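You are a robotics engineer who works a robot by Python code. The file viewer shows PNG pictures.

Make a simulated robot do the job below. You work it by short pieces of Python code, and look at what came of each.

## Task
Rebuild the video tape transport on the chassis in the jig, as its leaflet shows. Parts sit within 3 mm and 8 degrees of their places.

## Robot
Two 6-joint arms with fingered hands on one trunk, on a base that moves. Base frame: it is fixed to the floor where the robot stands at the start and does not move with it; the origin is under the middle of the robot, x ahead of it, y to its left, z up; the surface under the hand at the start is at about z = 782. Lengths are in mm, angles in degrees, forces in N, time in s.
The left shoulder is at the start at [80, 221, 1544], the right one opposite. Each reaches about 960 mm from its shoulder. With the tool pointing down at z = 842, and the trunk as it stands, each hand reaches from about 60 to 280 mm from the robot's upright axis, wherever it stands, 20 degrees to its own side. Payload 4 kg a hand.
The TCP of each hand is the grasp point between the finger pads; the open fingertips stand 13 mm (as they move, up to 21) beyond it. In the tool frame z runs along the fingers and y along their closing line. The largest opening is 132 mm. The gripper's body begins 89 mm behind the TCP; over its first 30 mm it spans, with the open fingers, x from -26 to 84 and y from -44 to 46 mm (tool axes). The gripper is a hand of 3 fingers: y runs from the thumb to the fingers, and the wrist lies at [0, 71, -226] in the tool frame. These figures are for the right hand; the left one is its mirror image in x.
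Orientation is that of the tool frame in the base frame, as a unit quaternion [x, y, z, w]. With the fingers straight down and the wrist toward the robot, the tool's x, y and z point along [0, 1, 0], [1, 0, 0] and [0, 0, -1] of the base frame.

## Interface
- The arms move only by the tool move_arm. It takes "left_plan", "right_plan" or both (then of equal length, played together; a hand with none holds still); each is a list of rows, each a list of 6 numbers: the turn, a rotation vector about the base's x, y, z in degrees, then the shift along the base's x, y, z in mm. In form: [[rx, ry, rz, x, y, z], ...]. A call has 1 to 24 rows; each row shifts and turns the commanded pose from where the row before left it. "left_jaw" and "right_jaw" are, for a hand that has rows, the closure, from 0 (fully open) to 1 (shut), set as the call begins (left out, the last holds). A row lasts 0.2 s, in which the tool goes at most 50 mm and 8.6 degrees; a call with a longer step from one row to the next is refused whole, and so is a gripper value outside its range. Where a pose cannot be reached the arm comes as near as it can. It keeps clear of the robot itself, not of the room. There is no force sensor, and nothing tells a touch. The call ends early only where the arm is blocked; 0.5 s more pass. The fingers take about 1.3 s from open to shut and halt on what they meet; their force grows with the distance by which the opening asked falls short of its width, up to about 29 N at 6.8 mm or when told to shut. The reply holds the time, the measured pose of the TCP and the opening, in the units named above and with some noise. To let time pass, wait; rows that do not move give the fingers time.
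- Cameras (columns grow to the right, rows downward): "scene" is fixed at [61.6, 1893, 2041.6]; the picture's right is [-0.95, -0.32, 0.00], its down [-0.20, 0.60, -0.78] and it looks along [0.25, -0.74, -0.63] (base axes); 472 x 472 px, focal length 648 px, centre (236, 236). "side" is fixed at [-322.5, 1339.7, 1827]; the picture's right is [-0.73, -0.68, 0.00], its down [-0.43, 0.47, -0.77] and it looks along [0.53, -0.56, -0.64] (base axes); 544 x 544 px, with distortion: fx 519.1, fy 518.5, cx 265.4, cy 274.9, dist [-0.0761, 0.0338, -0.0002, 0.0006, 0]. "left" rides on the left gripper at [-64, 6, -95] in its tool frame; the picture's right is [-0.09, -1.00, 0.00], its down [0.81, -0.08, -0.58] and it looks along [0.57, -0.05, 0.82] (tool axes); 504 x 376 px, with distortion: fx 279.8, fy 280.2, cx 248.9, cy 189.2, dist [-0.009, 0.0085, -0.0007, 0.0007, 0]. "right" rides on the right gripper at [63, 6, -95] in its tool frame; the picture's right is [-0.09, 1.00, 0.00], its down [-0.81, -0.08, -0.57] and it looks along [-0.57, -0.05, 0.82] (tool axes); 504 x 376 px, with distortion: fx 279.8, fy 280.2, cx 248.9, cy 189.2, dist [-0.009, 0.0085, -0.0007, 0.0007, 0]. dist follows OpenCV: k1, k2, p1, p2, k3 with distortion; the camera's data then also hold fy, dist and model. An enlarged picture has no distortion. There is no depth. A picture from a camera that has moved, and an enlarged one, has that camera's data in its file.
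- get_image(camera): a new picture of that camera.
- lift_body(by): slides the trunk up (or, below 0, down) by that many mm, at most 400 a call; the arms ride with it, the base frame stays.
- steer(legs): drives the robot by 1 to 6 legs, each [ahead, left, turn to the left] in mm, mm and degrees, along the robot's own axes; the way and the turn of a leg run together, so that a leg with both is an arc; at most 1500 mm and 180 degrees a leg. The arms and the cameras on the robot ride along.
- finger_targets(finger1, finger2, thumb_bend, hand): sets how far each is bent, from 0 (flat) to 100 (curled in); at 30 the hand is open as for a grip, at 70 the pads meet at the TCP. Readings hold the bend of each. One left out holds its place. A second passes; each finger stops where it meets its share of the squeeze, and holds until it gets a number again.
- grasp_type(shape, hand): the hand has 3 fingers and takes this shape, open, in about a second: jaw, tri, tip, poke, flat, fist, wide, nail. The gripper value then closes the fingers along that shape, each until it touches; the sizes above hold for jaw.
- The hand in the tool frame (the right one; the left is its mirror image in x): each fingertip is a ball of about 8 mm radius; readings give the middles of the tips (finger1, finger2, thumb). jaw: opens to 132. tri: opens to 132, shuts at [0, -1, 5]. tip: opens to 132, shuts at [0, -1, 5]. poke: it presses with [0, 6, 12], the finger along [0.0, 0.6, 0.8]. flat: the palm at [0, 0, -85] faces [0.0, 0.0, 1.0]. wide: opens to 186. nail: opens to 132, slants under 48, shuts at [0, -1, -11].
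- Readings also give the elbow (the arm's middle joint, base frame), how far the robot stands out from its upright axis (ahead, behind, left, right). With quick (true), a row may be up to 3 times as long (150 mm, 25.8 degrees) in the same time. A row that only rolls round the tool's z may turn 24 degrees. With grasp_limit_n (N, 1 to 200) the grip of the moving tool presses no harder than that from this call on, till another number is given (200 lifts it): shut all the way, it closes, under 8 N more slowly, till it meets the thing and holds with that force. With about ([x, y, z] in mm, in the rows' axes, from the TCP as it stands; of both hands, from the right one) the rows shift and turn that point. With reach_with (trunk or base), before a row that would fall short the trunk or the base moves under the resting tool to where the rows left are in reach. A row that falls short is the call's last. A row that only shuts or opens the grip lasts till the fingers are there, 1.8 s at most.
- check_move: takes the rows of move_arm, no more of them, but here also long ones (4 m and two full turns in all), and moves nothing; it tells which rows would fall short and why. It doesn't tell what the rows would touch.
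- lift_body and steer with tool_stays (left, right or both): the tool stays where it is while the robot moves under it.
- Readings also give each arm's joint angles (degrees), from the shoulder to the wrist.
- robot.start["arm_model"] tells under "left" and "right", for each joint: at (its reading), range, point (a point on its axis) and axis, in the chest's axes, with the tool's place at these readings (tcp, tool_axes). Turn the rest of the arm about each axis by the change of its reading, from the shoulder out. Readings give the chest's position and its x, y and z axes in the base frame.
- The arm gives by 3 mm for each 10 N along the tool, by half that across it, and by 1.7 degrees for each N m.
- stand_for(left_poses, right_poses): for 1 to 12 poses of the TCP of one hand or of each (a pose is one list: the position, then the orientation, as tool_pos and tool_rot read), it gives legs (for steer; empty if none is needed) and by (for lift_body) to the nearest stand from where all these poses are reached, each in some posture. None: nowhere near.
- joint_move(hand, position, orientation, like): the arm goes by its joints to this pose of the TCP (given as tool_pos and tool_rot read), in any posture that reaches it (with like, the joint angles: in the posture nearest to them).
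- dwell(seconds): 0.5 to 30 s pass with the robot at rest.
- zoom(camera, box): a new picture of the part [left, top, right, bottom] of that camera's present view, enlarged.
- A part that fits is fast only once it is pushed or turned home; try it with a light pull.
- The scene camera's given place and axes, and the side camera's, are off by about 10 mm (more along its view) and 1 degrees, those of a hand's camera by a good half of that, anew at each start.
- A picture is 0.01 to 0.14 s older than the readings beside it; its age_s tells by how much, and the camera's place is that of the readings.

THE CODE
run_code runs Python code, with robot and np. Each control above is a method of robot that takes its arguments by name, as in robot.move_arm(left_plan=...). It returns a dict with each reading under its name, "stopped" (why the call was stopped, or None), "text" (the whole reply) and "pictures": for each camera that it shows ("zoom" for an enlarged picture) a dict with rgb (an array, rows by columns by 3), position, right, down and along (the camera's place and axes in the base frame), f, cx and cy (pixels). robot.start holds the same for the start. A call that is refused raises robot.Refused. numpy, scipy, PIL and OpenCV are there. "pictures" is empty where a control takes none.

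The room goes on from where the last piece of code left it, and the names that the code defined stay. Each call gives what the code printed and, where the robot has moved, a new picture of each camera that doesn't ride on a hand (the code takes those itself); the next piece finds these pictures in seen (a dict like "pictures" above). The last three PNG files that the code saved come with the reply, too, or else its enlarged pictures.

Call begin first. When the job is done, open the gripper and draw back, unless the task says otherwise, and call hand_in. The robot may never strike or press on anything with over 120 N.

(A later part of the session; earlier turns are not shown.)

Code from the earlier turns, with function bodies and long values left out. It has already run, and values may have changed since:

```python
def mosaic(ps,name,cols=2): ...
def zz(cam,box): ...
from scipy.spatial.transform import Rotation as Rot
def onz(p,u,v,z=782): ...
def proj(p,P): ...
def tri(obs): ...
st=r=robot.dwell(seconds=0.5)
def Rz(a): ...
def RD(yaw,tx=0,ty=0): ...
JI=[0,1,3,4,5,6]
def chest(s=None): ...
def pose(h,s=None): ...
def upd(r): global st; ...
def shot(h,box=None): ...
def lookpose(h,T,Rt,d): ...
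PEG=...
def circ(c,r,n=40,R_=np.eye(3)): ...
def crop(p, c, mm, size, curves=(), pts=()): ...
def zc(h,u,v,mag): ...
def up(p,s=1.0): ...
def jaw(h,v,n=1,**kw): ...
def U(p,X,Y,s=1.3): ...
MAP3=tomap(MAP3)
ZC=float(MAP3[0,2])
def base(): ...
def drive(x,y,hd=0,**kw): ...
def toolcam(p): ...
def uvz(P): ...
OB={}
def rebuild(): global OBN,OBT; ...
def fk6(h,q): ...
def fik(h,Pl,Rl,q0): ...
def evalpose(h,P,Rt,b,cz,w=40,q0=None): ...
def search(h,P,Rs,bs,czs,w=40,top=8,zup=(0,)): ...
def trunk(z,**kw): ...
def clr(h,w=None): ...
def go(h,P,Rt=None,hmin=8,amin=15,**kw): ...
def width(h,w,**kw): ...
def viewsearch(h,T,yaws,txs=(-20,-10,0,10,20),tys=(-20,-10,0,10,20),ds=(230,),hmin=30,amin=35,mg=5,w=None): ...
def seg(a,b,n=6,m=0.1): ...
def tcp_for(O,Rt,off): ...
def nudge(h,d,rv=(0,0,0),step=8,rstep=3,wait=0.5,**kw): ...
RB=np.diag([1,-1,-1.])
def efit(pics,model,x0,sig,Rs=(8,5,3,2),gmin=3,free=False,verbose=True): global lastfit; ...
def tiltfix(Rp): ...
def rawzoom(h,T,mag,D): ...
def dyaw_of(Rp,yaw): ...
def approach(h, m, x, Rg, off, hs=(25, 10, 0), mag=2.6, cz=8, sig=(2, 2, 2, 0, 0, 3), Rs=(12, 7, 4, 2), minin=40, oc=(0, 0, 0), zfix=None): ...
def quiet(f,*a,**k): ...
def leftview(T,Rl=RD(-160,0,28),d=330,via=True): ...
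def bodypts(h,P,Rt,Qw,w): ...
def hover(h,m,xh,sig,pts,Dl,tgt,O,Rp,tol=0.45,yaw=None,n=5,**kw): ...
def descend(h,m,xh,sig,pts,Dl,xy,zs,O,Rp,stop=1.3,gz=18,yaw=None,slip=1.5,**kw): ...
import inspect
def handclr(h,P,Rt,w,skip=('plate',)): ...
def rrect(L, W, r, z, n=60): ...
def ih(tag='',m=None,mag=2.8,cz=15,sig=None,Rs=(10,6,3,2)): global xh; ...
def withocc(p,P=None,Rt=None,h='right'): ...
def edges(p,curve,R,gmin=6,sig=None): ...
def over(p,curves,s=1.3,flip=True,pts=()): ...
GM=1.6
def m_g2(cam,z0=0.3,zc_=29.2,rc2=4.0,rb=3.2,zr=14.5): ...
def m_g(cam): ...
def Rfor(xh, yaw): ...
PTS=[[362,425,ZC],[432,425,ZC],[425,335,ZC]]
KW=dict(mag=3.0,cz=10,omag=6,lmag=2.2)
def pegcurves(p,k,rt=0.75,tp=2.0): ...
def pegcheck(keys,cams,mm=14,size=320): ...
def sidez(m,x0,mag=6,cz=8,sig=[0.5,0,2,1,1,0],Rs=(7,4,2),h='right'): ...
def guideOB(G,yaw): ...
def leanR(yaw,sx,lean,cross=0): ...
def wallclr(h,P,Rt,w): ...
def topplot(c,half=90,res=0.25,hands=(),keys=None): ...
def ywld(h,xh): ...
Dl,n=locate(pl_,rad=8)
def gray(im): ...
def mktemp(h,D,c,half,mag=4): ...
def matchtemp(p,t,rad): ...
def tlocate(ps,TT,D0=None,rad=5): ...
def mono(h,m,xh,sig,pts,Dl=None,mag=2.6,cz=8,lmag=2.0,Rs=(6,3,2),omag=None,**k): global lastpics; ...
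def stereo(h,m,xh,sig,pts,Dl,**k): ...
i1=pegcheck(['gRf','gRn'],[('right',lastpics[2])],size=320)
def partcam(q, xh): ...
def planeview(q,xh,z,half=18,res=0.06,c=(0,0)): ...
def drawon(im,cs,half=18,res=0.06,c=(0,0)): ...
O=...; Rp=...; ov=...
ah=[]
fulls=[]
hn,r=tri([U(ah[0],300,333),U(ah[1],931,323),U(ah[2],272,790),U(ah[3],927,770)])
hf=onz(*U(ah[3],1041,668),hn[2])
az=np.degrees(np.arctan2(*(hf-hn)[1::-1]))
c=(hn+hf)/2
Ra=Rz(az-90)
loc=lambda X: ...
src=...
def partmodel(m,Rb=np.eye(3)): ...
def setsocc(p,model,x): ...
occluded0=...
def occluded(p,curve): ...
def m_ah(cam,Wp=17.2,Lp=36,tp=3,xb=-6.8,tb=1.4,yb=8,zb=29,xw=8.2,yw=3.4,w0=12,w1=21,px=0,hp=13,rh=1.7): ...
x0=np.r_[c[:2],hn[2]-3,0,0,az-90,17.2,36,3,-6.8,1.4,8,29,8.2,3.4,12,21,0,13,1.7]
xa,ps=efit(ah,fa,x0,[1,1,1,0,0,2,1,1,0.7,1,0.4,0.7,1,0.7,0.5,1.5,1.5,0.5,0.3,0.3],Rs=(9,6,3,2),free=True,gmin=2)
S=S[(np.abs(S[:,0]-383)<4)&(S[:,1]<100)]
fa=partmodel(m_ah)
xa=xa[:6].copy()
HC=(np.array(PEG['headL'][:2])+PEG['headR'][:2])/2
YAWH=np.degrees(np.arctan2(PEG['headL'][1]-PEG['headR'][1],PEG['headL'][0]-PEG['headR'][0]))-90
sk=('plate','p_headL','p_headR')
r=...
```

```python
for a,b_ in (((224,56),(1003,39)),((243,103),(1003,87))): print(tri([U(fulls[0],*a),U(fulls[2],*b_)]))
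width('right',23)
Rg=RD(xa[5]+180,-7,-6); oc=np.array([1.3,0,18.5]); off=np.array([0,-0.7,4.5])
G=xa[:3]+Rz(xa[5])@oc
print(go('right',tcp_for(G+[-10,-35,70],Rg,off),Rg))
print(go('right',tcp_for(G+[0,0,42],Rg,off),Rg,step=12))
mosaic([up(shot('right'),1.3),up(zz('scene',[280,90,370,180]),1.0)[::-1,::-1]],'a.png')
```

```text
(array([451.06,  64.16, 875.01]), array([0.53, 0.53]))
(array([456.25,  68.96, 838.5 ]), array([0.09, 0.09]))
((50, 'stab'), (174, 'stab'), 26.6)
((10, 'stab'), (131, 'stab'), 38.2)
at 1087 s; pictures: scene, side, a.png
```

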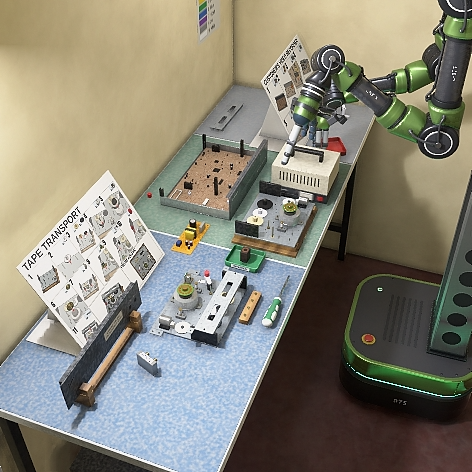

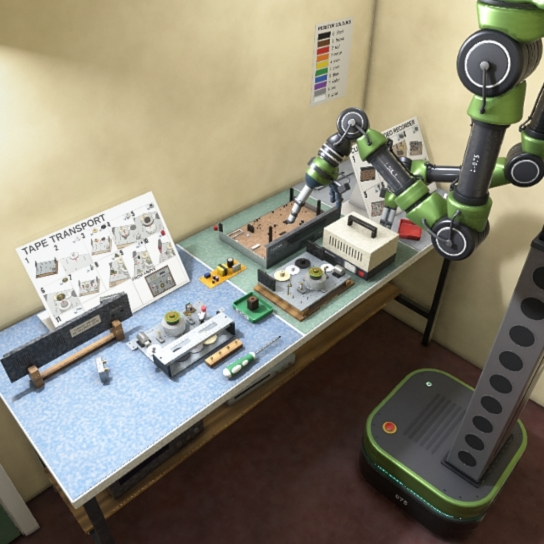

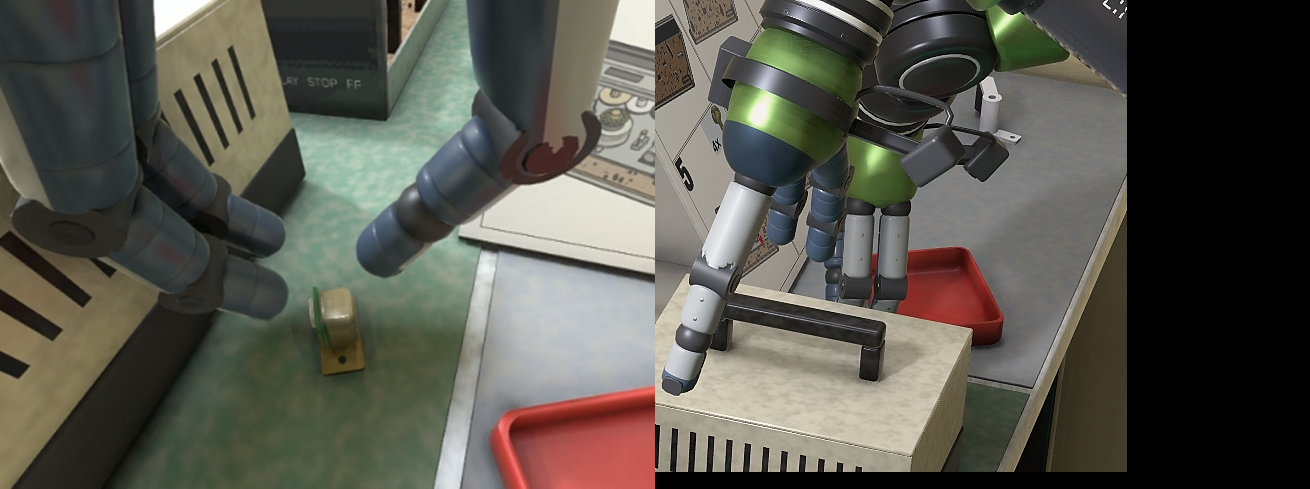

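```python
src=inspect.getsource(approach).replace("p=corr(look(h,O+Rp@[0,0,cz],mag)); x,_=efit([p],f_,x,np.r_[sig,np.zeros(len(x)-6)],Rs=Rs)","p=corr(look(h,O+Rp@[0,0,cz],mag)); withocc(p,*toolpose(p),h); x,_=efit([p],f_,x,np.r_[sig,np.zeros(len(x)-6)],Rs=Rs,gmin=2)")
exec(src)
xa,xh,ovs=approach('right',m_ah,xa,Rg,off,hs=(24,10,0,0),mag=2.6,cz=13,oc=oc,minin=30)
print(xh,st['right_fingertips'],clr('right'))
MM=m_ah; SG=[1,1,1,2,2,3]
O_,Rp_=partmodel(None,RB).PR(xh); e=O_+Rp_@oc-off; print('err',e)
if np.linalg.norm(e)<1.6:
    width('right',9.5,grasp_limit_n=6); jaw('right',1-9.5/132,n=4); upd(robot.dwell(seconds=0.7)); o1=ih('closed',mag=2.8,cz=13,Rs=(9,5,3,2))
    nudge('right',[0,0,5],step=1.5); o2=ih('lift',mag=2.8,cz=13,Rs=(7,4,2)); upd(robot.dwell(seconds=10)); o3=ih('t10',mag=2.8,cz=13,Rs=(7,4,2))
    mosaic([ovs[-1],o1,o2,o3],'a.png')
else: mosaic(ovs,'a.png')
```

```text
fit [382.16   7.3  783.72   0.     0.   -64.77] inl 85 / 192 med 0.15 sd [0.09 0.06 0.28 0.11]
   move [  0.94   0.38 -15.56] [-0.17 -0.22 -0.01]
fit [381.84   7.27 781.58   0.     0.   -64.95] inl 79 / 192 med 0.16 sd [0.09 0.06 0.24 0.1 ]
   move [  0.1    0.24 -13.63] [0.04 0.02 0.07]
fit [382.72   6.77 782.64   0.     0.   -64.96] inl 91 / 192 med 0.21 sd [0.08 0.06 0.19 0.1 ]
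   move [ 0.15  0.17 -9.29] [0.01 0.11 0.05]
fit [382.53   7.54 783.14   0.     0.   -64.94] inl 89 / 192 med 0.21 sd [0.08 0.05 0.16 0.09]
   move [-0.77 -0.04 -0.36] [0.13 0.06 0.07]
fit [382.5    6.92 782.62   0.     0.   -64.83] inl 86 / 192 med 0.22 sd [0.08 0.05 0.17 0.09]
in tool [-0.49 -0.44  4.36]
[ 1.45 -1.36 22.78  6.88 -5.97 90.58] [[11.4, 18.7, 5.6], [-12.0, 18.7, 5.6], [-0.1, -19.4, 4.1]] ((10, 'stab'), (99, 'stab'))
err [-0.49  0.26 -0.14]
closed [ 3.08 -1.65 19.9   7.92 -8.9  89.21] 40 [382.2   5.1 805.2] [[11.5, 12.8, 5.1], [-12.0, 12.5, 5.6], [-0.1, -13.4, 3.8]] 11.8
lift [ 2.66 -1.63 19.42  7.73 -6.54 88.76] 40 [382.    5.5 810.8] [[11.5, 12.8, 5.1], [-12.0, 12.5, 5.6], [-0.1, -13.4, 3.8]] 11.8
t10 [ 2.72 -1.85 19.19  8.85 -6.07 89.14] 41 [382.    5.5 810.8] [[11.5, 12.8, 5.1], [-12.0, 12.5, 5.6], [-0.4, -14.1, 2.9]] 12.2
at 1107 s; pictures: scene, side, a.png
```

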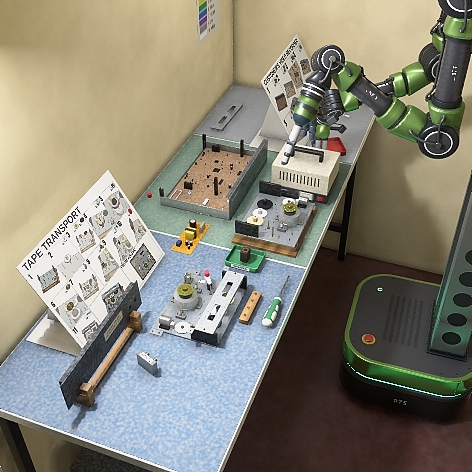

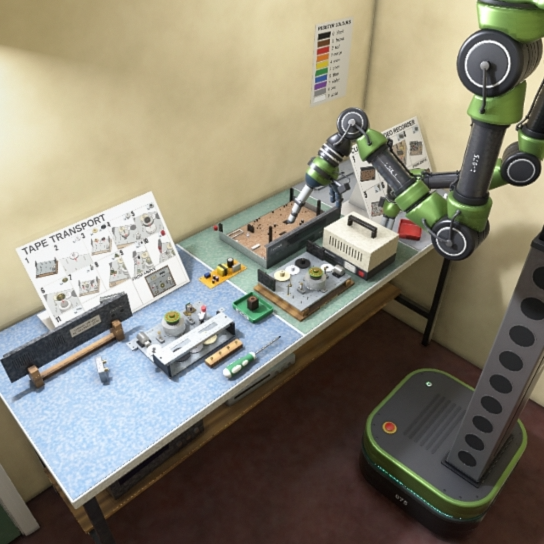

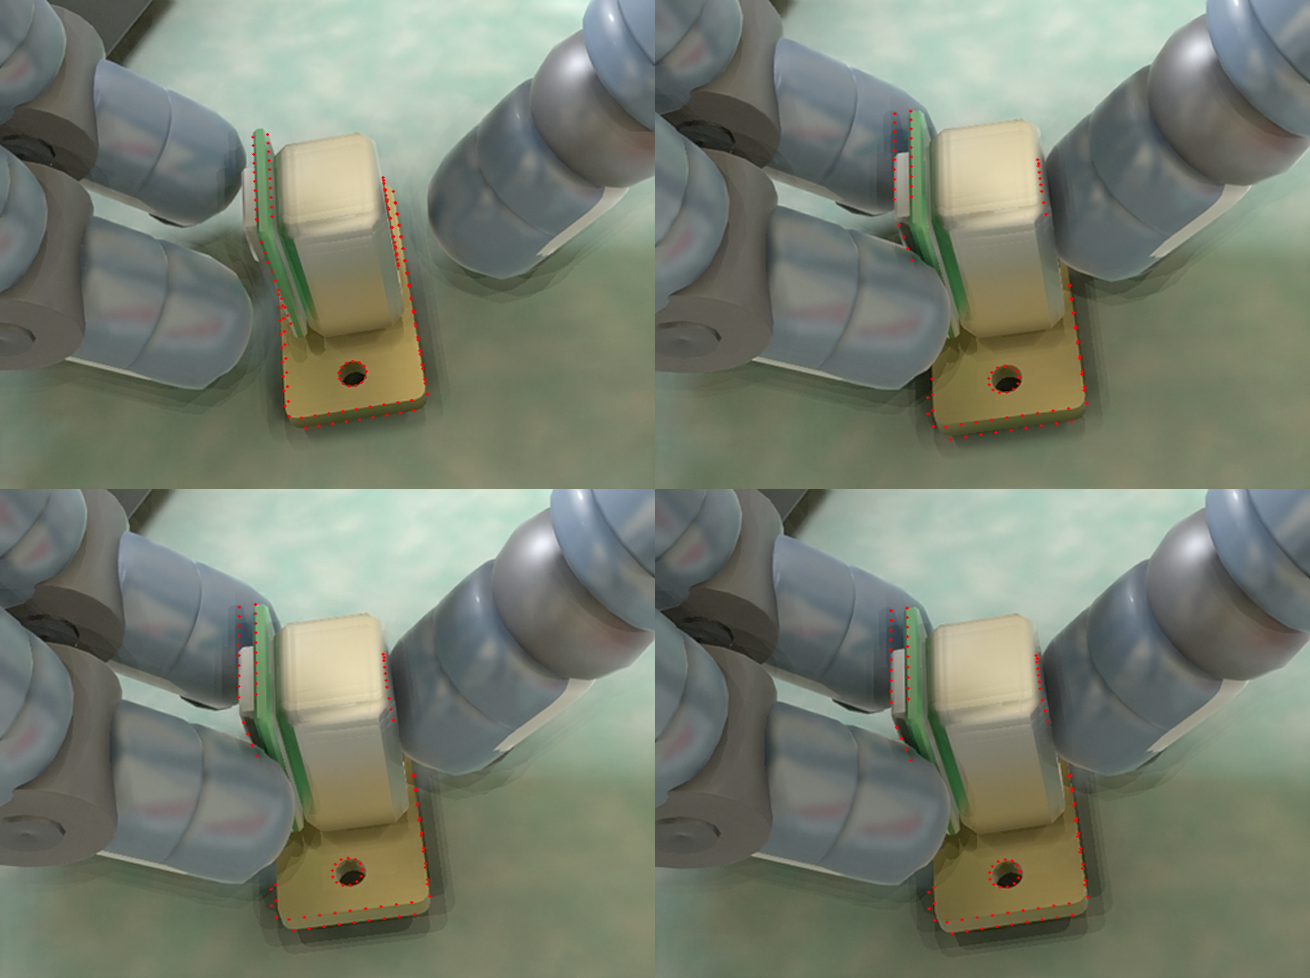

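```python
m_ah0=m_ah
def m_ah(cam,xc=-9.3,zc_=24,yc=4,ys=7,xs0=-3,xs1=6):
    cs=m_ah0(cam)
    cs+=[seg([xc,-yc,zc_],[xc,yc,zc_],8),]+[seg([xs0,s*ys,3.0],[xs1,s*ys,3.0],8) for s in(-1,1)]+[seg([xc,s*yc,zc_],[-6.8,s*yc,zc_],3,0.25) for s in(-1,1)]
    return cs
m_ah.solids=[('b',[-9,-18,0],[9,18,2.95]),('b',[-4.8,-6.8,3],[8.1,6.8,26.3]),('b',[-6.6,-8,5],[-4.8,8,28.85]),('b',[-8.8,-4,18],[-6.6,4,23.5])]
fa=partmodel(m_ah)
x,ps=efit(ah,fa,np.r_[382.5,6.61,781.84,0,0,-65,-9.3,24,4,7,-3,6],[1,1,1,0,0,1,1,1,0.7,0.7,0,0],Rs=(5,3,2),free=True,gmin=2)
m_ah.__defaults__=tuple(x[6:]); MM=m_ah
def multi(h,m,xs,sig,mag=2.8,cz=13,Rs=(4,3,2)):
    fmh=partmodel(m,RB); O,Rp=fmh.PR(xs[0]); pp=toolcam(shot(h)); u,v=proj(pp,O+Rp@[0,0,cz]); q=withocc(toolcam(zc(h,u,v,mag)),h=h); out=[]
    for x0 in xs:
        x,_=efit([q],fmh,x0,sig,Rs=Rs,gmin=GM,verbose=False); out.append((lastfit['inl'],x))
    out.sort(key=lambda t:-t[0])
    for o in out[:3]: print(o)
    setsocc(q,fmh,out[0][1]); return out[0][1],over(q,fmh(out[0][1],q))
xs=[np.array([1.6+dx,-1.4+dy,22.6,6.9+t,-6,90.5]) for dx in (0,0.6) for dy,t in ((0,0),(0,-1.5),(0.7,-1.5),(0.7,-3),(0,-3),(-0.7,0))]
xh,o1=multi('right',m_ah,xs,[1,1,0.5,2,2,2])
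mosaic([o1,over(ps[1],fa(x,ps[1]))],'a.png')
```

```text
fit [382.51   6.97 781.72   0.     0.   -65.03  -6.73  28.51   5.26   6.88  -3.     6.  ] inl 344 / 888 med 0.11 sd [0.33 0.36 0.48 0.06 0.19 0.38]
(68, array([ 1.12, -2.17, 23.08,  7.17, -5.59, 89.46]))
(64, array([ 1.42, -2.13, 22.79,  7.05, -6.65, 89.54]))
(63, array([ 1.33, -2.15, 22.88,  7.06, -6.41, 89.42]))
at 1107 s; pictures: a.png
```

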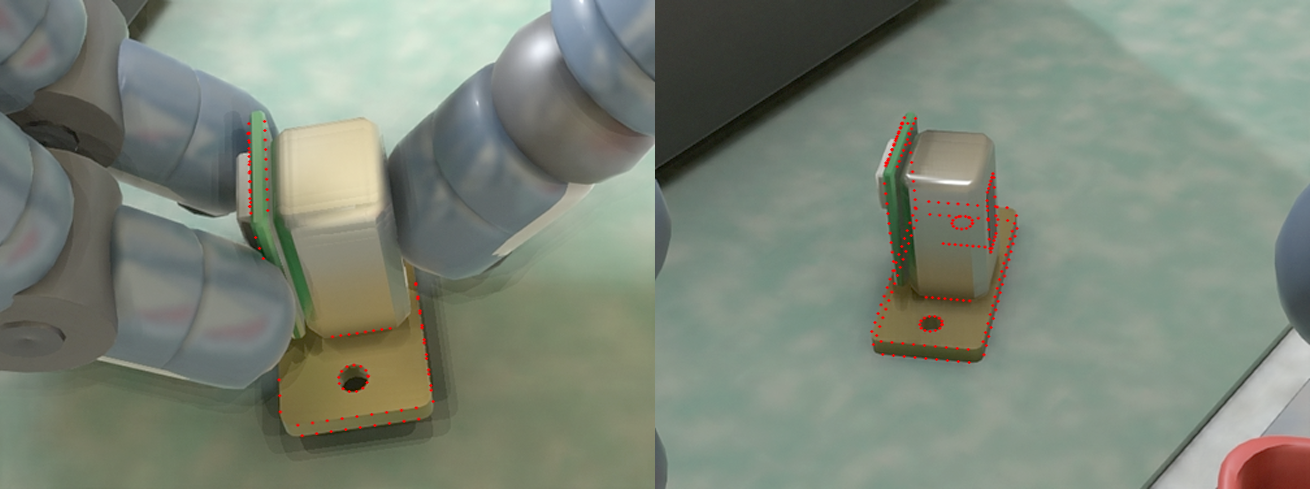

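```python
def m_ah(cam): return m_ah0(cam)+[seg([-3,s*6.9,3.0],[6,s*6.9,3.0],8) for s in(-1,1)]
m_ah.solids=[('b',[-9,-18,0],[9,18,2.95]),('b',[-4.8,-6.8,3],[8.1,6.8,26.3]),('b',[-6.6,-8,5],[-4.8,8,28.85]),('b',[-8.8,-4,18],[-6.6,4,23.5])]
fa=partmodel(m_ah); MM=m_ah; SG=[1,1,0.7,2,2,2]; IK=dict(mag=2.8,cz=13,Rs=(4,3,2))
ih('',**IK)
P,Rt=pose('right'); nudge('right',[0,-8,22],step=5,wait=0)
print(go('right',P+[-10,-50,100],Rt,step=15)); print(go('right',[360,-70,1010],Rt,step=20)); ih('up',**IK)
RgH=Rfor(xh,YAWH); sv={k:OB.pop(k) for k in ('plate','p_headL','p_headR')}; rebuild()
o=search('right',tcp_for(np.r_[HC,ZC],RgH,xh[:3]),[('h',RgH)],[(x,y,0) for x in (-80,-40,0) for y in (350,400,450,500)],[1548,1575],w=12,top=0,zup=(0,150))
for oo in sorted(o,key=lambda t:-t[4]['mg'])[:5]: print('  mg',oo[1:4],np.round(oo[4]['q']),oo[4]['mg'],oo[4]['hand'],oo[4]['arm'])
OB.update(sv); rebuild()
drive(-40,430); trunk(1572); print(pose('right')[0],clr('right'),clr('left'))
print(go('right',tcp_for(np.r_[HC,ZC+150],RgH,xh[:3]),RgH,step=20,rstep=5))
print(go('right',tcp_for(np.r_[HC,ZC+55],RgH,xh[:3]),RgH,step=15))
o1=ih('above',**IK)
mosaic([o1,up(shot('right'),1.3)],'a.png')
```

```text
[ 1.34 -2.17 22.84  7.19 -6.35 89.43] 67 [382.    5.5 810.8] [[11.5, 12.8, 5.1], [-12.0, 12.5, 5.6], [-0.4, -14.1, 2.9]] 12.2
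((25, 'stab'), (136, 'stab'), 34.6)
((85, 'stab'), (225, 'stab'), 22.4)
up [ 1.28 -2.05 23.09  6.91 -6.54 88.74] 49 [ 360.5  -68.7 1009.7] [[11.5, 12.8, 5.1], [-12.0, 12.5, 5.6], [-0.1, -13.8, 4.0]] 11.6
  mg ('h', (-40, 350, 0), 1575) [ -47.    8.   64.  -28.  -49. -115.] 57.2 (8, 'p_pinch') (159, 'stator')
  mg ('h', (0, 350, 0), 1548) [ -51.    2.   76.  -27.  -56. -114.] 55.8 (8, 'p_pinch') (159, 'stator')
  mg ('h', (0, 350, 0), 1575) [ -51.    4.   70.  -29.  -52. -111.] 55.8 (8, 'p_pinch') (159, 'stator')
  mg ('h', (0, 400, 0), 1575) [ -46.   -2.   76.  -27.  -50. -117.] 55.1 (8, 'p_pinch') (159, 'stator')
  mg ('h', (-40, 350, 0), 1548) [ -47.    7.   71.  -26.  -53. -118.] 54.2 (8, 'p_pinch') (159, 'stator')
base [-41.2 424.9  -0.3] [-38.5, 423.1, 1548.2]
chest [-38.9, 426.7, 1568.7]
[ 382.7  229.3 1033.3] ((114, 'stab'), (293, 'stab')) ((290, 'ref'), (405, 'tools'))
((109, 'stator'), (282, 'stab'), 24.7)
((40, 'guideL'), (211, 'stator'), 36.0)
above [ 1.12 -1.94 23.09  6.07 -6.29 88.25] 57 [363.2 449.2 894.8] [[11.5, 12.8, 5.1], [-12.0, 12.5, 5.6], [-0.1, -13.8, 4.0]] 11.2
at 1120 s; pictures: scene, side, a.png
```

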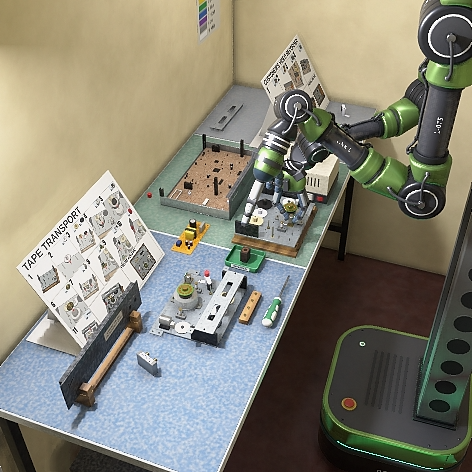

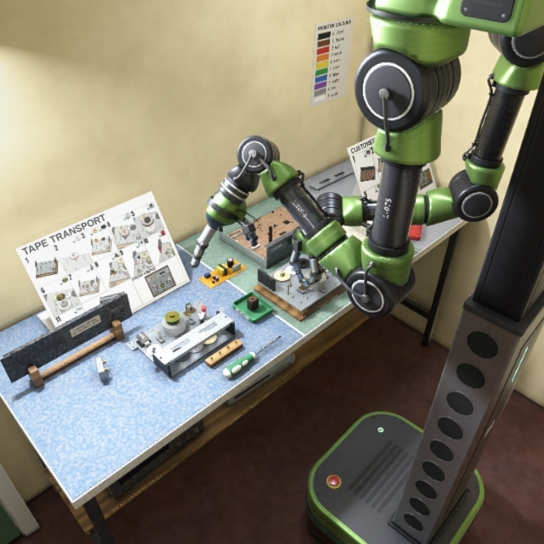

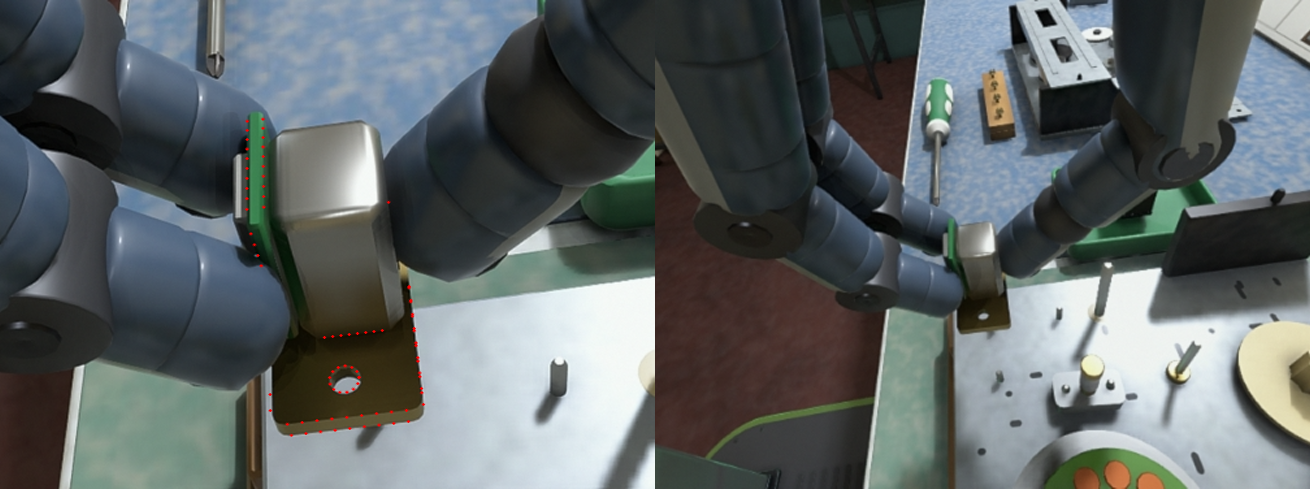

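```python
Dl=leftview([HC[0],HC[1],ZC+15],RD(-172,0,25),d=300)
PTS=[[362,425,ZC],[425,440,ZC]]
KW=dict(mag=2.8,cz=10,omag=5.5,lmag=2.0,Rs=(5,3,2))
O,Rp,xh,ov,pb=stereo('right',m_ah,xh,SG,PTS,Dl,**KW)
print(O-[HC[0],HC[1],ZC],tiltfix(Rp),dyaw_of(Rp,YAWH),xh)
i1=pegcheck(['headL','headR'],[('right',lastpics[2]),('left',Dl)])
mosaic([np.hstack(ov),np.hstack(i1)],'a.png',cols=1)
```

```text
((218, 'ref'), (408, 'tools'), 12.9)
Traceback (most recent call last):
  File "code183", line 1, in <module>
    Dl=leftview([HC[0],HC[1],ZC+15],RD(-172,0,25),d=300)
  File "code95", line 13, in leftview
    print(go('left',lookpose('left',T,Rl,d),Rl)); upd(robot.dwell(seconds=0.5))
          ~~^^^^^^^^^^^^^^^^^^^^^^^^^^^^^^^^^^^
  File "code40", line 63, in go
    e=goto(h,P,Rt,**kw); return c
  File "code17", line 9, in goto
    if 'every row is in reach' not in c['text']: raise Exception('check: '+c['text'])
                                                 ^^^^^^^^^^^^^^^^^^^^^^^^^^^^^^^^^^^^
Exception: check: left hand would fall short: row 6 (row 6: joint 6 at its end (1 is at the shoulder); short by 25.0 mm and 6.0 degrees; another posture of the arm reaches the last pose; with reach_with the robot looks for a place from which the rows are in reach)
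left fingertips at the last pose, as now bent (base frame): [[258.0, 610.0, 916.0], [261.0, 588.0, 926.0], [407.0, 620.0, 922.0]]
at 1123 s; pictures: scene, side
```

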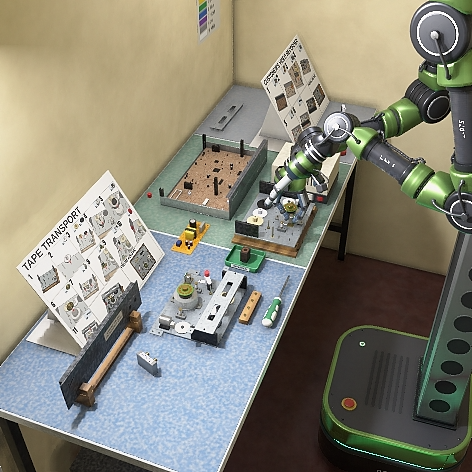

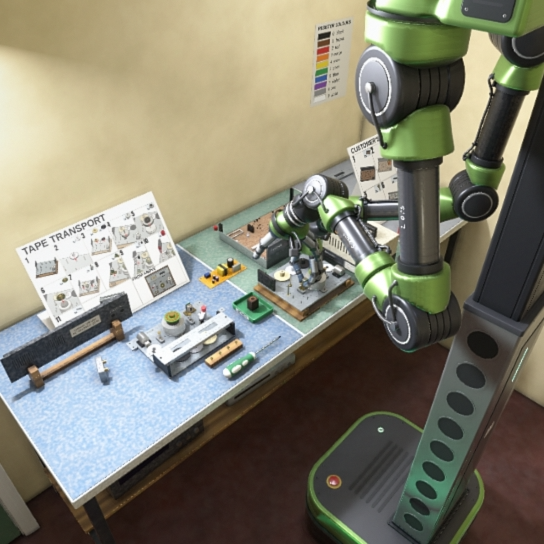

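```python
def armpts(h,P=None,Rt=None,w=None):
    cp,cR=chest(); q=np.array(st[h+'_joint angles'])[JI]
    if P is None: P,Rt=pose(h); Q=fk6(h,q)[3]
    else: q,e,Q,m=fik(h,cR.T@(P-cp),cR.T@Rt,q)
    return bodypts(h,P,Rt,Q@cR.T+cp,st[h+'_gripper_width'] if w is None else w)[0]
def handgap(A,B): return round(float(np.min(np.linalg.norm(A[:,None,:3]-B[None,:,:3],axis=2)-A[:,None,3]-B[None,:,3])))
Rr=armpts('right'); print('now',handgap(armpts('left'),Rr))
T=np.array([HC[0],HC[1],ZC+15])
for r in viewsearch('left',T,(-178,-165,-150,-135),txs=(0,10),tys=(15,25),ds=(330,),hmin=50,amin=60,mg=4): 
    P=lookpose('left',T,RD(*r[:3]),r[3]); print(r,np.round(P),handgap(armpts('left',P,RD(*r[:3])),Rr))
```

```text
now 32
(-165, 0, 15, 330, -71, 50, (132, 'ref'), (340, 'tools'), 11.2) [309. 608. 969.] 117
(-165, 10, 15, 330, -63, 51, (151, 'ref'), (342, 'tools'), 24.3) [286. 602. 965.] 116
(-150, 0, 15, 330, -56, 50, (143, 'tools'), (354, 'tools'), 24.0) [270. 589. 969.] 104
(-150, 0, 25, 330, -57, 60, (113, 'tools'), (327, 'tools'), 24.6) [259. 607. 938.] 143
(-150, 10, 15, 330, -48, 51, (153, 'tools'), (359, 'tools'), 24.9) [250. 577. 965.] 102
(-150, 10, 25, 330, -51, 61, (124, 'tools'), (336, 'tools'), 20.6) [244. 598. 935.] 151
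(-135, 0, 15, 330, -41, 50, (149, 'tools'), (366, 'plate'), 23.7) [238. 560. 969.] 91
(-135, 0, 25, 330, -42, 60, (125, 'tools'), (350, 'tools'), 21.7) [222. 575. 938.] 140
(-135, 10, 15, 330, -33, 51, (162, 'tools'), (366, 'plate'), 24.6) [221. 543. 965.] 89
(-135, 10, 25, 330, -36, 61, (139, 'tools'), (356, 'plate'), 24.4) [209. 562. 935.] 140
at 1123 s; pictures: none, as the robot has not moved
```

```python
print(go('left',[320,620,1020],RD(-145,0,22)))
Dl=leftview(T,RD(-155,0,23),d=320,via=False)
PTS=[[362,425,ZC],[425,440,ZC]]
KW=dict(mag=2.8,cz=10,omag=5.5,lmag=2.0,Rs=(5,3,2))
O,Rp,xh,ov,pb=stereo('right',m_ah,xh,SG,PTS,Dl,**KW)
print(O-[HC[0],HC[1],ZC],tiltfix(Rp),dyaw_of(Rp,YAWH),xh)
i1=pegcheck(['headL','headR'],[('right',lastpics[2]),('left',Dl)])
mosaic([np.hstack(ov),np.hstack(i1)],'a.png',cols=1)
```

```text
((178, 'ref'), (384, 'tools'), 16.0)
((114, 'tools'), (319, 'tools'), 20.2)
locate n 8 D [-0.07  0.17 -0.05 -0.45 -1.31 -0.83] rms 1.18 sd [0.21 0.2  0.23]
locate n 7 D [ 0.64  0.1  -0.09 -0.11  0.6   0.45] rms 1.1 sd [0.08 0.16 0.09]
fit [361.31 450.46 872.32   1.55   0.85  -3.94] inl 54 / 208 med 0.08 sd [0.04 0.17 0.23 0.43 0.13 0.17]
fit [361.31 450.78 871.76   1.52   0.67  -3.88] inl 90 / 416 med 0.14 sd [0.03 0.04 0.03 0.19 0.09 0.16]
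[-0.61  0.06 55.15] [-1.52 -0.67  0.  ] 0.6119354411018492 [ 0.85 -2.02 23.68  6.22 -6.17 88.25]
at 1126 s; pictures: scene, side, a.png
```

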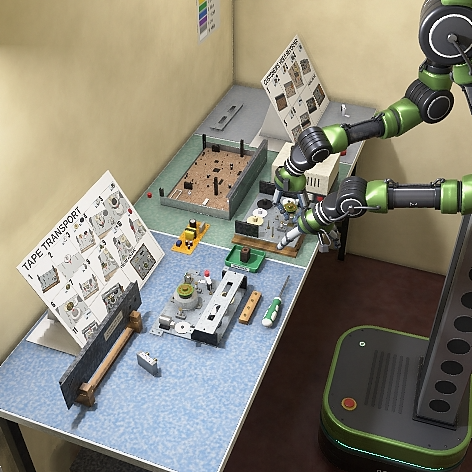

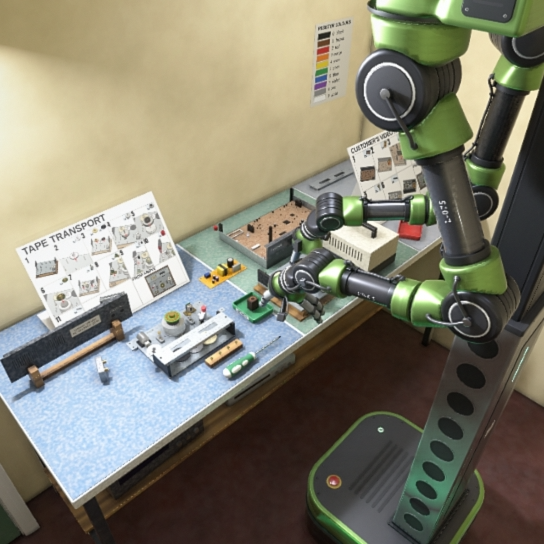

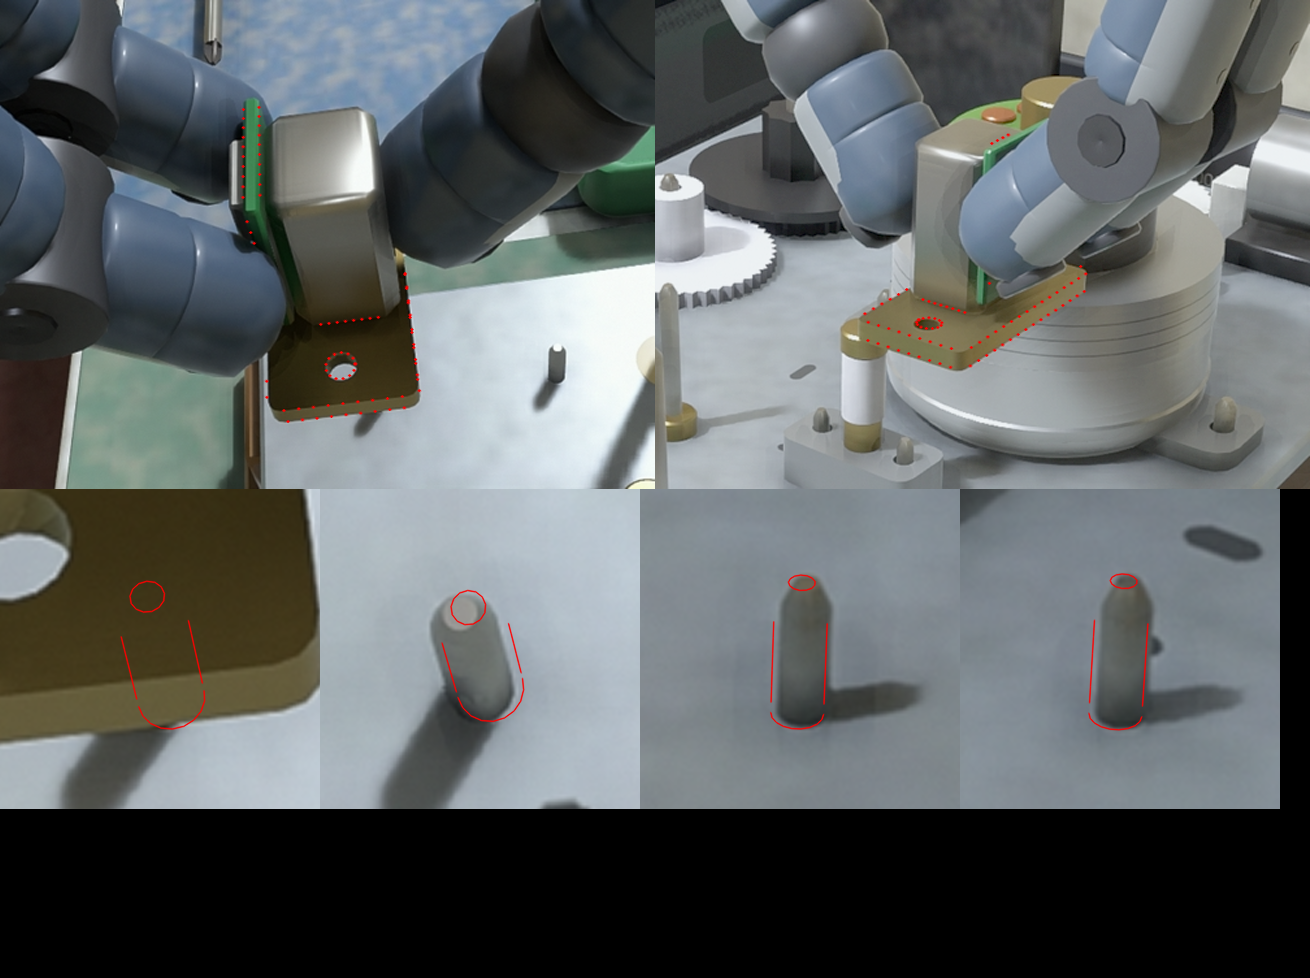

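```python
HCt=HC+[-0.35,0]
PTS=[[362,420,ZC],[425,440,ZC]]
O,Rp,xh,ov=quiet(hover,'right',m_ah,xh,SG,PTS,Dl,np.r_[HCt,ZC+27],O,Rp,yaw=YAWH,n=2,**KW)
print(lastpics[2],xh)
i1=pegcheck(['headL','headR'],[('right',lastpics[2]),('left',Dl)])
pw=rawzoom('right',[390,430,ZC],1.6,lastpics[2])
mosaic([np.hstack(ov),np.vstack([np.hstack(i1)])],'a.png',cols=1); mosaic([over(pw,[],s=2,pts=MAP3)],'b.png',1)
```

```text
>> hover err [ 0.33 -0.86  0.94] tilt [ 0.66 -0.29] dyaw 0.97 | inl 89 / 416 med 0.2 s | ['locate n 6 ']
>> hover err [0.75 0.78 0.39] tilt [0.   0.15] dyaw -0.2 | inl 83 / 416 med 0.16  | ['locate n 6 ']
[ 0.17 -0.1  -0.15 -0.97  0.75  0.37] [ 1.12 -2.07 23.05  6.28 -6.3  87.72]
at 1129 s; pictures: scene, side, a.png, b.png
```

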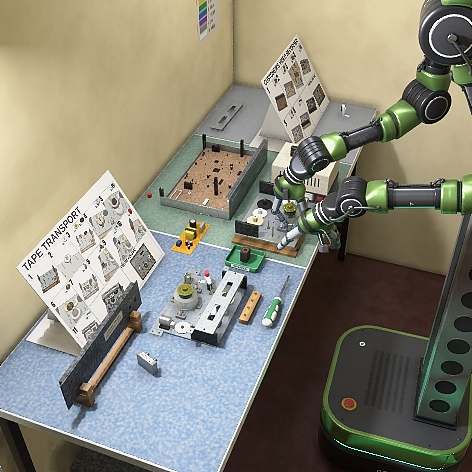

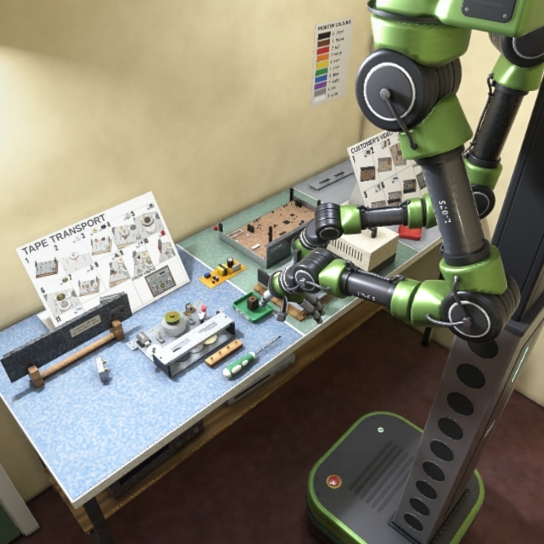

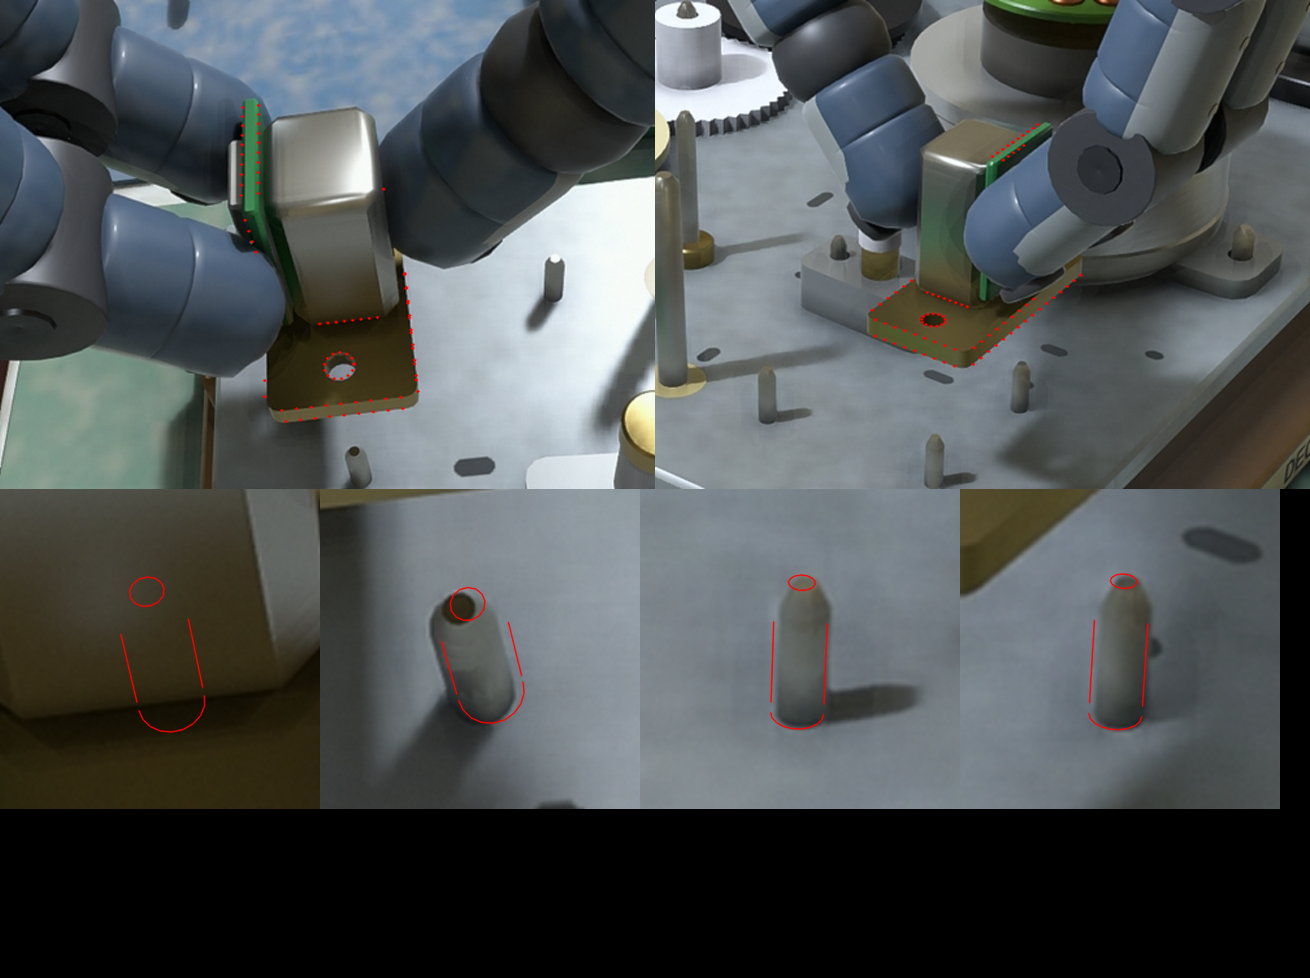

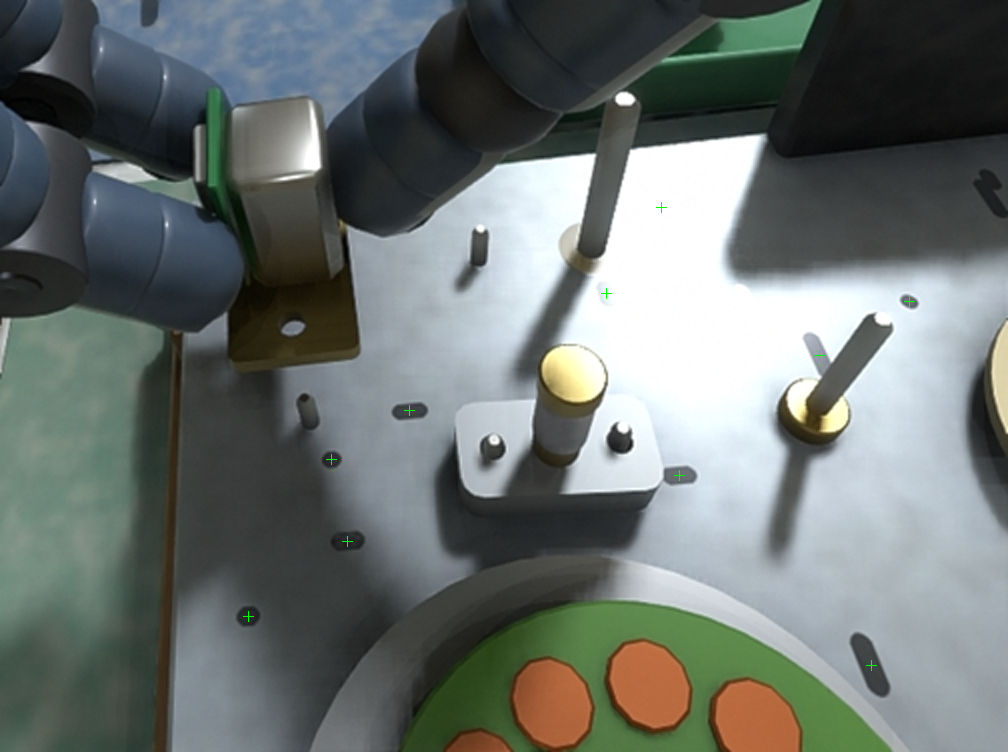

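```python
HCt=HC+[-0.38,-0.1]
O,Rp,xh,ov=quiet(hover,'right',m_ah,xh,SG,PTS,Dl,np.r_[HCt,ZC+15],O,Rp,yaw=YAWH,n=1,**KW)
O,Rp,xh,ov=quiet(hover,'right',m_ah,xh,SG,PTS,Dl,np.r_[HCt,ZC+11.3],O,Rp,yaw=YAWH,tol=0.35,n=5,**KW)
print(O-np.r_[HCt,ZC],xh); ov0=ov
if np.linalg.norm(O[:2]-HCt)<0.5:
    O,Rp,xh,ov=quiet(descend,'right',m_ah,xh,SG,PTS,Dl,HCt,[ZC+9.7,ZC+8,ZC+6.3,ZC+4],O,Rp,stop=1.3,gz=0,yaw=YAWH,slip=1.2,**KW)
print(O-np.r_[HCt,ZC],xh)
mosaic(ov0+ov,'a.png')
```

```text
>> hover err [0.03 1.22 0.37] tilt [-0.79 -0.59] dyaw -0.38 | inl 87 / 416 med 0.15  | ['locate n 6 ']
>> hover err [-0.65  0.61  0.57] tilt [-0.21 -0.15] dyaw 0.13 | inl 93 / 416 med 0.19  | ['locate n 6 ']
>> hover err [0.26 0.15 0.05] tilt [-0.53 -0.17] dyaw 0.0 | inl 104 / 416 med 0.2  | ['locate n 6 ']
[ 0.26  0.15 11.35] [ 0.94 -2.03 23.09  5.48 -5.13 87.94]
>> z-target 0.18 z-ZC 9.88 err [-0.05  0.14] tilt [-0.31 -0.23] dyaw 0.11 slip [ 0.   -0.04  0.1   0.19 -0.15 -0.24] | inl 92 / 416 med 0.19  | ['locate n 4 ']
>> z-target 0.19 z-ZC 8.19 err [ 0.15 -0.61] tilt [0.15 0.01] dyaw 0.0 slip [ 0.06 -0.1  -0.14  0.14 -0.01  0.18] | inl 87 / 416 med 0.13  | ['locate n 4 ']
>> z-target 0.27 z-ZC 6.57 err [-0.36  0.02] tilt [-2.06 -0.36] dyaw 0.57 slip [-0.58  0.15 -0.14 -0.42  2.11 -0.51] | inl 99 / 416 med 0.27  | ['locate n 4 ']
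>> z-target 0.22 z-ZC 4.22 err [-0.48  0.38] tilt [-2.45 -0.95] dyaw -0.76 slip [-0.08  0.15  1.01 -0.55 -2.61  0.84] | inl 84 / 416 med 0.23  | ['locate n 4 ']
[-0.48  0.38  4.22] [ 0.34 -1.88 23.92  4.84 -5.8  88.2 ]
at 1137 s; pictures: scene, side, a.png
```

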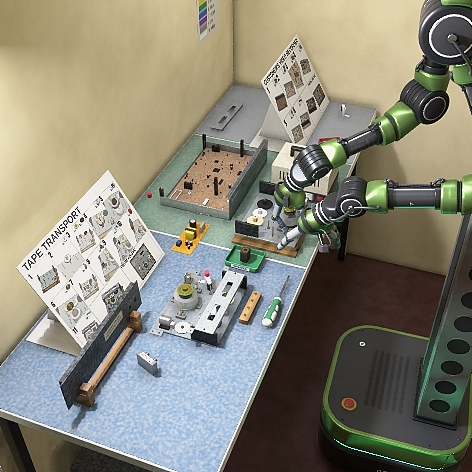

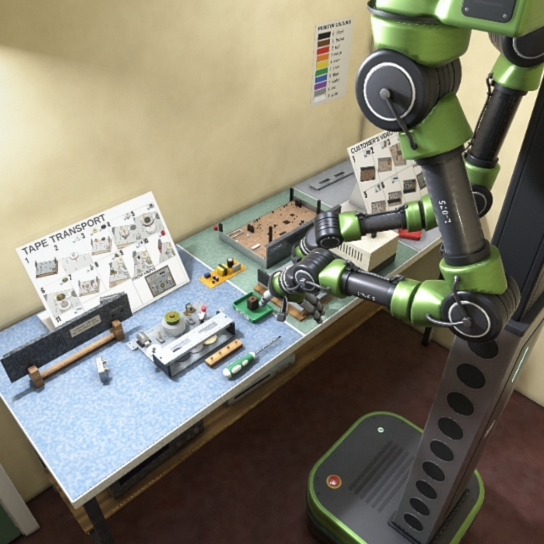

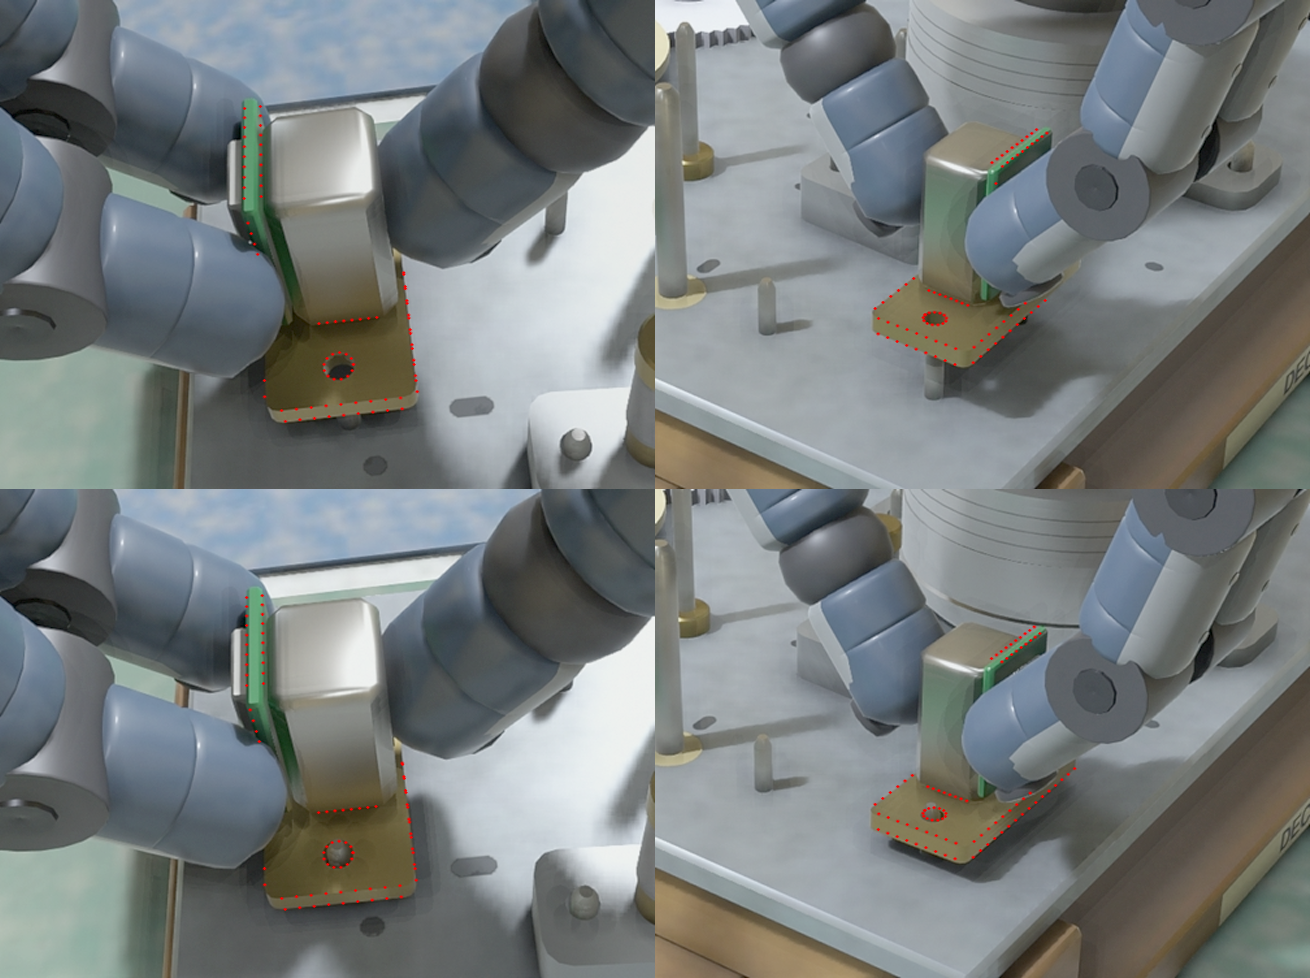

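```python
xs_=np.r_[HCt,O[2],0,0,YAWH]
for dz in (-2.0,-2.0,-1.2):
    nudge('right',[0,0,dz],step=1.5); xs_[2]=max(ZC,xs_[2]+dz); xs_,o1=sidez(m_ah,xs_,mag=5.5,Rs=(5,3,2)); o2=ih('',**IK)
mosaic([o1,o2],'a.png')
if xs_[2]-ZC<0.6:
    nudge('right',[0,0,1.0],step=1.5)
    width('right',22,grasp_limit_n=200); upd(robot.dwell(seconds=0.7))
    nudge('right',[0,0,12],step=3); xs_,o3=sidez(m_ah,np.r_[HCt,ZC,0,0,YAWH],mag=5.5,Rs=(5,3,2))
    mosaic([o1,o2,o3,up(zc('right',250,170,2.4),1.3)],'a.png')
```

```text
side [361.45 450.62   1.83] [ 0.87  1.58 -3.26] 44
 [ 0.36 -1.99 23.3   4.83 -4.31 88.14] 61 [363.1 448.9 841.7] [[11.5, 12.8, 5.1], [-11.5, 12.7, 3.7], [0.3, -14.8, 3.9]] 12.2
side [361.42 450.62   0.36] [-1.46  1.11 -3.26] 45
 [ 0.83 -2.01 23.07  4.81 -5.36 88.61] 52 [361.9 450.3 839.4] [[11.5, 12.8, 5.1], [-11.6, 12.8, 4.5], [0.1, -13.9, 4.3]] 12.1
side [361.62 450.62  -0.12] [-0.47 -0.01 -3.26] 48
 [ 0.78 -2.08 22.74  5.24 -5.27 88.65] 50 [361.9 450.4 838.9] [[11.5, 12.8, 5.1], [-11.6, 12.8, 4.5], [0.1, -13.9, 4.3]] 12.2
side [361.28 450.62   0.23] [-1.62  0.43 -3.26] 58
at 1145 s; pictures: scene, side, a.png
```

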